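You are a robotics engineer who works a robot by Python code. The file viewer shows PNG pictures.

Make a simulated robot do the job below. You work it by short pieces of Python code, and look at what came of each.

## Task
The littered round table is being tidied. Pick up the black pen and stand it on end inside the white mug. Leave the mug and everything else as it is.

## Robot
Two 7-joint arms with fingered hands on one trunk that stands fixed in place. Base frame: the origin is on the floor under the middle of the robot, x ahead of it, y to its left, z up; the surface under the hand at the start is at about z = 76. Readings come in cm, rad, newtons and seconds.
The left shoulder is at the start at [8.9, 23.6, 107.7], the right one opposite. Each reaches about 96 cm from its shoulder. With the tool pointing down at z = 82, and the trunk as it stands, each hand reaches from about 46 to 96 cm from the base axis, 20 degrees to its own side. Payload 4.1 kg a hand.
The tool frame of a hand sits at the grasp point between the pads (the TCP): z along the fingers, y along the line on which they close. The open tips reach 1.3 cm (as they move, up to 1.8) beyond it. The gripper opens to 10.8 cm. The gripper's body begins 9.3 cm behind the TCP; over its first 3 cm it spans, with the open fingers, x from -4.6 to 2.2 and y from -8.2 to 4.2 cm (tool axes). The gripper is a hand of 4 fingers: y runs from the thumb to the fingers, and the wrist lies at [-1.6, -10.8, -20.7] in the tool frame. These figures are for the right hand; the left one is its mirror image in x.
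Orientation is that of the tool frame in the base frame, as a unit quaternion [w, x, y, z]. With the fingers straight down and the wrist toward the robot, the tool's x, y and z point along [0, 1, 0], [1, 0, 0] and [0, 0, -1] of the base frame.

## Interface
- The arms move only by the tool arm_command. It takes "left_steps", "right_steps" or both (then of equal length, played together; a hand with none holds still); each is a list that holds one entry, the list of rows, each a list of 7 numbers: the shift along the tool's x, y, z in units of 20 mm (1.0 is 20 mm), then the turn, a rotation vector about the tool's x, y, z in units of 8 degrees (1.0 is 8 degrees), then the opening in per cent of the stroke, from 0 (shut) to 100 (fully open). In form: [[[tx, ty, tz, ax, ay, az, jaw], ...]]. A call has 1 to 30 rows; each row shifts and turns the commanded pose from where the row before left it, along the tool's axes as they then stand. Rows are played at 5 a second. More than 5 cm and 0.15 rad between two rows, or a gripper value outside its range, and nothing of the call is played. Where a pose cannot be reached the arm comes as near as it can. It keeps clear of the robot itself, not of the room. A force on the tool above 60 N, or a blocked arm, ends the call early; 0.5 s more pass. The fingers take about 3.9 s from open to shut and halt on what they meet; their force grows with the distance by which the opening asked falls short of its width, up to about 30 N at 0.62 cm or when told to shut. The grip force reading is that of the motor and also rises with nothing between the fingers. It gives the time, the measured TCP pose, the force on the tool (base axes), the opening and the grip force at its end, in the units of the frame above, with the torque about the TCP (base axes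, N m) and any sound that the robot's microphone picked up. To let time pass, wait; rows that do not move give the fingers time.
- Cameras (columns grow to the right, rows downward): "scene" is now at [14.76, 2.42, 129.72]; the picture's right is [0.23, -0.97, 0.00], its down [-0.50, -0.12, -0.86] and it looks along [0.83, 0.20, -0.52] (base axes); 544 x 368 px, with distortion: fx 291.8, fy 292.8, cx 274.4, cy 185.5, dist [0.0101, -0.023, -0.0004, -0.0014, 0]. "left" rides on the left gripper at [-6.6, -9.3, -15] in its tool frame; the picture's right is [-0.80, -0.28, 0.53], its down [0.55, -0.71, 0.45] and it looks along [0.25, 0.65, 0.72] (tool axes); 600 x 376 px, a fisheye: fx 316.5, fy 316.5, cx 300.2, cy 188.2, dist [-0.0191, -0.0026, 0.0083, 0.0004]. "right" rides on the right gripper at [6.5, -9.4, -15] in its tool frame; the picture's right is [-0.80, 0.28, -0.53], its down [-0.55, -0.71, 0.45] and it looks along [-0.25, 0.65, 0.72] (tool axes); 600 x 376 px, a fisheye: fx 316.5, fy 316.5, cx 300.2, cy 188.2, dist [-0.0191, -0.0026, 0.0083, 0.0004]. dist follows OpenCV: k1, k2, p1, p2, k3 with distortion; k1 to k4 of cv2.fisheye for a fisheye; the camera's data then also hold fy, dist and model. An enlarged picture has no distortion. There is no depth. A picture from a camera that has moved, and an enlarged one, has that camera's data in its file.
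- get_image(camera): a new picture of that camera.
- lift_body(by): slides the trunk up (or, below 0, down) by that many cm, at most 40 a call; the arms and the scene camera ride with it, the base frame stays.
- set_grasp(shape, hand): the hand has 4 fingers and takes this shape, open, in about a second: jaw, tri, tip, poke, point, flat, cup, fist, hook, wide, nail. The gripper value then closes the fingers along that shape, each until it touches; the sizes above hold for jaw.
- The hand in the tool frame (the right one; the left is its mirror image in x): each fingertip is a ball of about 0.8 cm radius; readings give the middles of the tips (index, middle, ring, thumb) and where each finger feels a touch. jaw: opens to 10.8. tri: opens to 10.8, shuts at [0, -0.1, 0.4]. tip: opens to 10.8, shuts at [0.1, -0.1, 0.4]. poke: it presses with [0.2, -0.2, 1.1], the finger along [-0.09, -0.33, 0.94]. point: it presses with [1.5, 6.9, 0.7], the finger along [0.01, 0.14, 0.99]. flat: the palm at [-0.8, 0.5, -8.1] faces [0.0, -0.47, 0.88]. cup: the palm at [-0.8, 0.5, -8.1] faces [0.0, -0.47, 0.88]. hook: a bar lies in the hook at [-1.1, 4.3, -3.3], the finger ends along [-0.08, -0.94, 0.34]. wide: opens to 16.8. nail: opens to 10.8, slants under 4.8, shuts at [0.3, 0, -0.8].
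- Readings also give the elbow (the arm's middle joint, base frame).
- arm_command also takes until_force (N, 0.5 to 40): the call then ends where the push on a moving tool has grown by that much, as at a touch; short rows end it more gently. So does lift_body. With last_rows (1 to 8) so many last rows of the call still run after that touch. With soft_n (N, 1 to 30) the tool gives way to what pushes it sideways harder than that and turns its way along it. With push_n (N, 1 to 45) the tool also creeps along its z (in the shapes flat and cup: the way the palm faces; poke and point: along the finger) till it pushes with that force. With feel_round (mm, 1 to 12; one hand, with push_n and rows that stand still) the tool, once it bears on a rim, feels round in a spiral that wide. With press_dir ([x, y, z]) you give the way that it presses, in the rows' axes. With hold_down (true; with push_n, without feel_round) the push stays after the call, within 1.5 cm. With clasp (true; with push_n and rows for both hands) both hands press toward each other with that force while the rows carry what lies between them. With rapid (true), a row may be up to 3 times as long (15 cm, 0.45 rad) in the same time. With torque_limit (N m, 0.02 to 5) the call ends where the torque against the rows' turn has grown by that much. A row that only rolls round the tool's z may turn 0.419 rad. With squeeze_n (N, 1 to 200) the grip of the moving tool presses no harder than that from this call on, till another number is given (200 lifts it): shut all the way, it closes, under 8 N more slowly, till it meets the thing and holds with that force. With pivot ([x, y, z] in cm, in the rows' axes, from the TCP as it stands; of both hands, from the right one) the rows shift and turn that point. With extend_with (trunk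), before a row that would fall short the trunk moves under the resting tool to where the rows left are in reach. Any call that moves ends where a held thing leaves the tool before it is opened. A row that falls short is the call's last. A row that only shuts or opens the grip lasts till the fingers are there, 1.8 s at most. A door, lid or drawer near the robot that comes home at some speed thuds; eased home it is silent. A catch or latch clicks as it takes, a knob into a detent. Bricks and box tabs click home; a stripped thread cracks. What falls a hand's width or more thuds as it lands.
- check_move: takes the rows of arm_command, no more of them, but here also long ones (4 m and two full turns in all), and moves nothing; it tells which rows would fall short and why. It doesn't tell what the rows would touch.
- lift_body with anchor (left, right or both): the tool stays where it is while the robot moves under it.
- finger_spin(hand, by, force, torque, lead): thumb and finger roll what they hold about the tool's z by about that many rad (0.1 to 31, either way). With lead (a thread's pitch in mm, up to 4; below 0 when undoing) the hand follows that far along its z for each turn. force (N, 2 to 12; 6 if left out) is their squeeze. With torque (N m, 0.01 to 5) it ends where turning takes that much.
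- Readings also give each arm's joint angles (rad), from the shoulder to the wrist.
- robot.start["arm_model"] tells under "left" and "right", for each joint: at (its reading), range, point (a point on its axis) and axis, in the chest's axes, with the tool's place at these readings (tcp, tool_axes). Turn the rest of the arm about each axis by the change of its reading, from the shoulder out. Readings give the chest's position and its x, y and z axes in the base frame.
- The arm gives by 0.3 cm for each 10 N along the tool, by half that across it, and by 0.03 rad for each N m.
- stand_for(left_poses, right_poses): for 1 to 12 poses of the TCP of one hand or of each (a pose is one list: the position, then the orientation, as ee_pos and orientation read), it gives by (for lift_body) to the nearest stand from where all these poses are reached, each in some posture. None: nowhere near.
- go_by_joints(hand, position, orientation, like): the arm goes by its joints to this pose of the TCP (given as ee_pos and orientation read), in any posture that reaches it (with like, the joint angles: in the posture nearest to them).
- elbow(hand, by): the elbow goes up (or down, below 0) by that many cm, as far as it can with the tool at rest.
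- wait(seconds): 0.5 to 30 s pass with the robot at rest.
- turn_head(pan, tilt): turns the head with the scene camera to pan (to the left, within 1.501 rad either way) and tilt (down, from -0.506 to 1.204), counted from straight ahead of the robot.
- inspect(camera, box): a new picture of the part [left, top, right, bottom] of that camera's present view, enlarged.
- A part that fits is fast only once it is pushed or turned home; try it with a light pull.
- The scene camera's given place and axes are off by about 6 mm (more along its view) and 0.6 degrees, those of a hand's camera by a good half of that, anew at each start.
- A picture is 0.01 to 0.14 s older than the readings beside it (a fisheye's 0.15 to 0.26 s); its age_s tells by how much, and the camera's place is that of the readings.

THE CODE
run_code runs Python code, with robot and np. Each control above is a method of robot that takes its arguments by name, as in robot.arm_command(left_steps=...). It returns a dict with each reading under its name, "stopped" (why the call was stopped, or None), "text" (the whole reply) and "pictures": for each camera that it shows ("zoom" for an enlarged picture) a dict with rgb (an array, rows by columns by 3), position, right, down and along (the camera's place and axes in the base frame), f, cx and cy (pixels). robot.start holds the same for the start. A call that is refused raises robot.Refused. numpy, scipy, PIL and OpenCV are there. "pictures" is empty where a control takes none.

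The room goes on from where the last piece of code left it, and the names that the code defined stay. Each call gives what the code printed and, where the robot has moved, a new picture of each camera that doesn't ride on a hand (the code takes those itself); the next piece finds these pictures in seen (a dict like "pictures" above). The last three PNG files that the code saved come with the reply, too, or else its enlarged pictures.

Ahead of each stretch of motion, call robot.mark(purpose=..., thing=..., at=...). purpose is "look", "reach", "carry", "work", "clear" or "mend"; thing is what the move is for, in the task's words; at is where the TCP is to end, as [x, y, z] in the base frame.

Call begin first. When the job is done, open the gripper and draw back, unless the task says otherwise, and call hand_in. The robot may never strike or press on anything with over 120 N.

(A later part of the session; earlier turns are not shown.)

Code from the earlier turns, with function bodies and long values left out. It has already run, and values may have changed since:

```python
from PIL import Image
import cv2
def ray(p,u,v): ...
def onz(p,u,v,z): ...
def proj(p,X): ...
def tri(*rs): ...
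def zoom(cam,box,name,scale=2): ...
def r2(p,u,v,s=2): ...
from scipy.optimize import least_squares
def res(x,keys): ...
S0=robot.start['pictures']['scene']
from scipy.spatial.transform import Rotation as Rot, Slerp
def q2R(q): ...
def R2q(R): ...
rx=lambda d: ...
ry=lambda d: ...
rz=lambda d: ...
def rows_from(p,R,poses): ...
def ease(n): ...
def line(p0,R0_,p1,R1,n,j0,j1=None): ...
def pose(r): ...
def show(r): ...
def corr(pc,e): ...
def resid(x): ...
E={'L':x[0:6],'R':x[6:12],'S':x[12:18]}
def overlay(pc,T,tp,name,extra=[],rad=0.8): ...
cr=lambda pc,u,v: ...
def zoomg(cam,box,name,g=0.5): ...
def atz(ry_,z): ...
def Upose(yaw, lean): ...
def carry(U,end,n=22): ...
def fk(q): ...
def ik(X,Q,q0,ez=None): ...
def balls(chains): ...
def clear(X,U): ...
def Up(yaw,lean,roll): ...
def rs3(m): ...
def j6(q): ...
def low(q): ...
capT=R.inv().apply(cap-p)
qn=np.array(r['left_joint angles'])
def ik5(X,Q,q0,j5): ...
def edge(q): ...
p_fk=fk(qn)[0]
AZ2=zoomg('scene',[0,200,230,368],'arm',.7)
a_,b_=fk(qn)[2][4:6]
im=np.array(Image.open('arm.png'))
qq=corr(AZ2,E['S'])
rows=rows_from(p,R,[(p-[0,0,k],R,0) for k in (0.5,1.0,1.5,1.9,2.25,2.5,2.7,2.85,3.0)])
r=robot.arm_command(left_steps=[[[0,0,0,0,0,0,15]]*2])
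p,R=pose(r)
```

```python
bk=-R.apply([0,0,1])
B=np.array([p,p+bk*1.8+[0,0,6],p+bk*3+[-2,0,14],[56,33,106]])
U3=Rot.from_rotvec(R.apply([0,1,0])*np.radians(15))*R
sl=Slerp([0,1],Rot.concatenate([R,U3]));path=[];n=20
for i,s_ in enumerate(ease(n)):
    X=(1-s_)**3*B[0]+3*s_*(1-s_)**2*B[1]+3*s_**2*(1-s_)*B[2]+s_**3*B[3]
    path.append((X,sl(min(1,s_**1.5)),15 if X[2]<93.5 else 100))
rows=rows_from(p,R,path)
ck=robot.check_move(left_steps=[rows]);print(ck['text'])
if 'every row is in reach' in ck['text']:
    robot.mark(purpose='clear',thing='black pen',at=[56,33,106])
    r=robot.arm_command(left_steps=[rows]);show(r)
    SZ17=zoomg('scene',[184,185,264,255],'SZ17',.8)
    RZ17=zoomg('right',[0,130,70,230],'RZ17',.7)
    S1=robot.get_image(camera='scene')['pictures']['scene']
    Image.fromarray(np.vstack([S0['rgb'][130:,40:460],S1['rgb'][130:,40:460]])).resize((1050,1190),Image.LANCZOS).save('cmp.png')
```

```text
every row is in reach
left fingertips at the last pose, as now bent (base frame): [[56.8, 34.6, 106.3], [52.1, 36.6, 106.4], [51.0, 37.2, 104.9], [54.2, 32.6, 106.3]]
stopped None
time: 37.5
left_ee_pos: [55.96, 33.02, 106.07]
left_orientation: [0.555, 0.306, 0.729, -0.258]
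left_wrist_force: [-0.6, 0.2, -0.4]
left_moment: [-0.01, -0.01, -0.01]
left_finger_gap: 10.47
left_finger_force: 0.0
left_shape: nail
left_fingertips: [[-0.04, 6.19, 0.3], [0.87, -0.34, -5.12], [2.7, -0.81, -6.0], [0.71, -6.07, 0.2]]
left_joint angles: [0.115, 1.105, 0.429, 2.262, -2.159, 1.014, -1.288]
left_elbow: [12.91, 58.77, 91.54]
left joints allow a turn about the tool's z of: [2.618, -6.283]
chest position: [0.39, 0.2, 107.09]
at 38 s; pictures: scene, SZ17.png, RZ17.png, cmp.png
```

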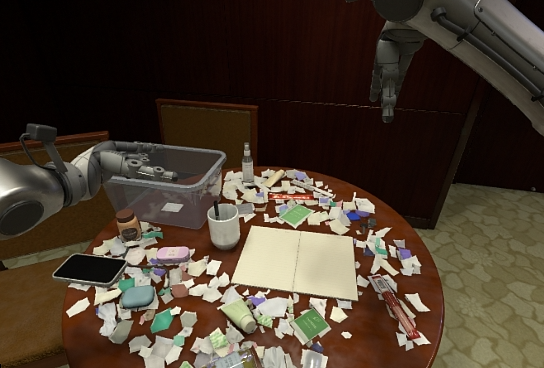

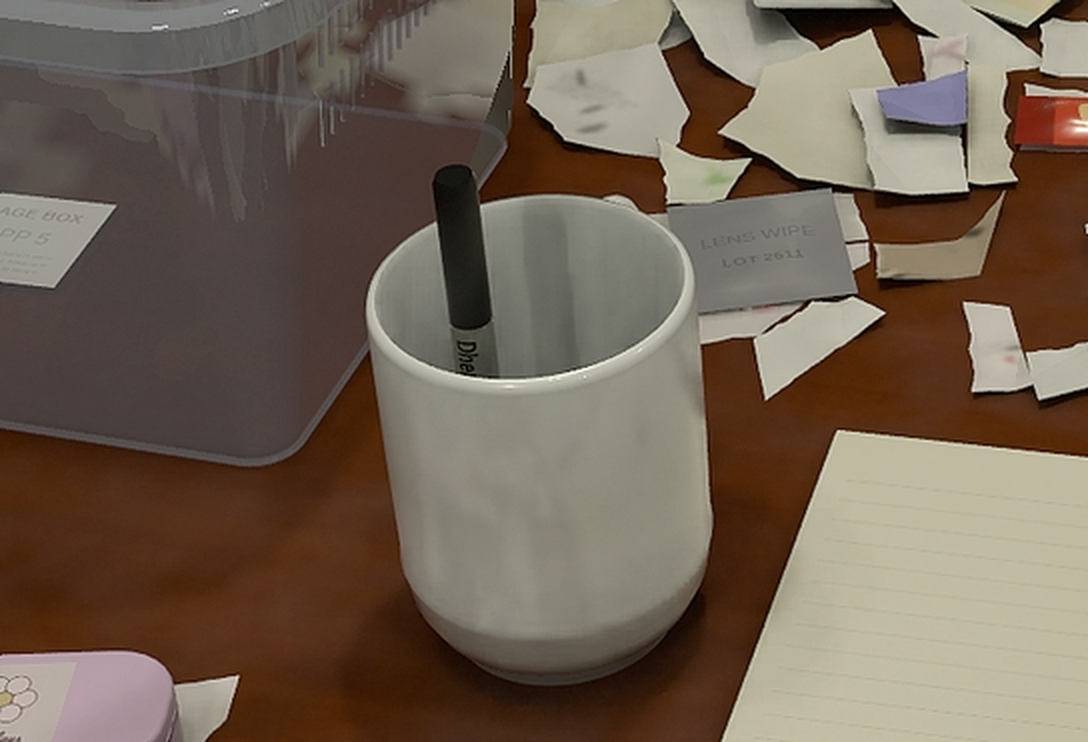

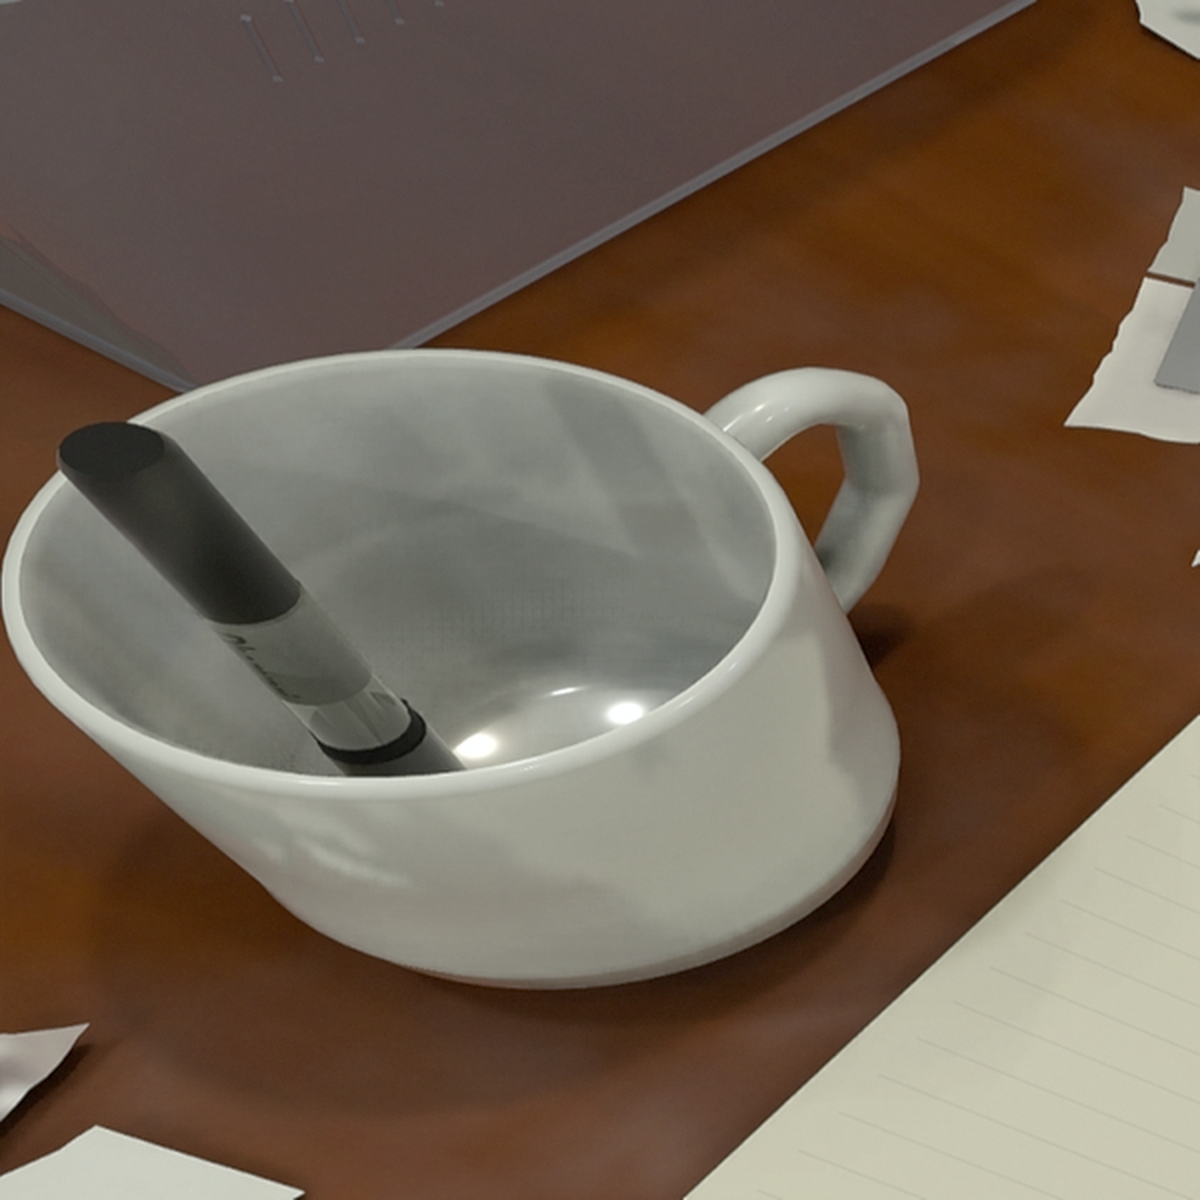

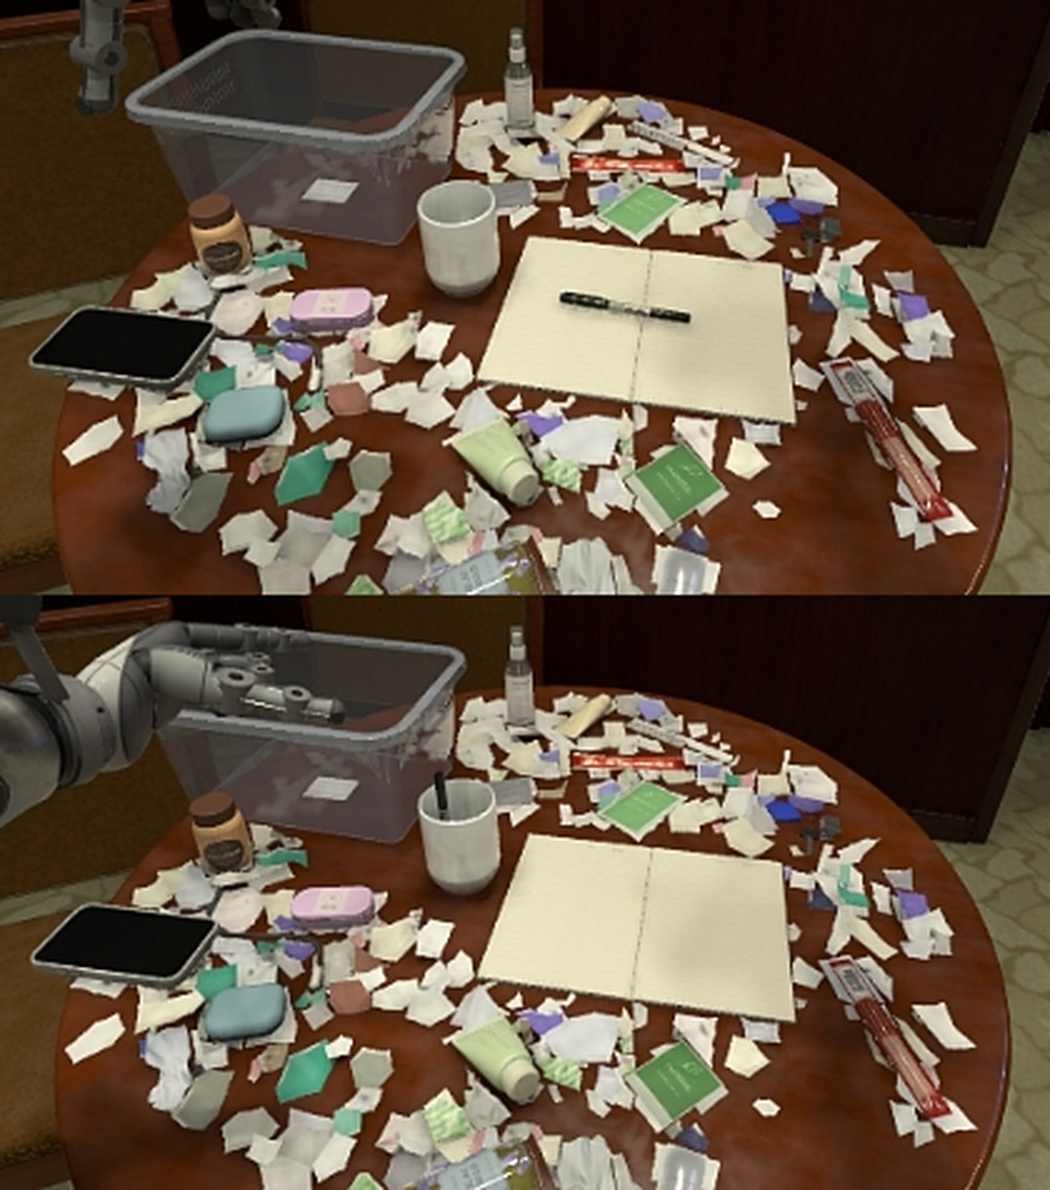

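Request:
hand_in()

```text
Handed in.
```

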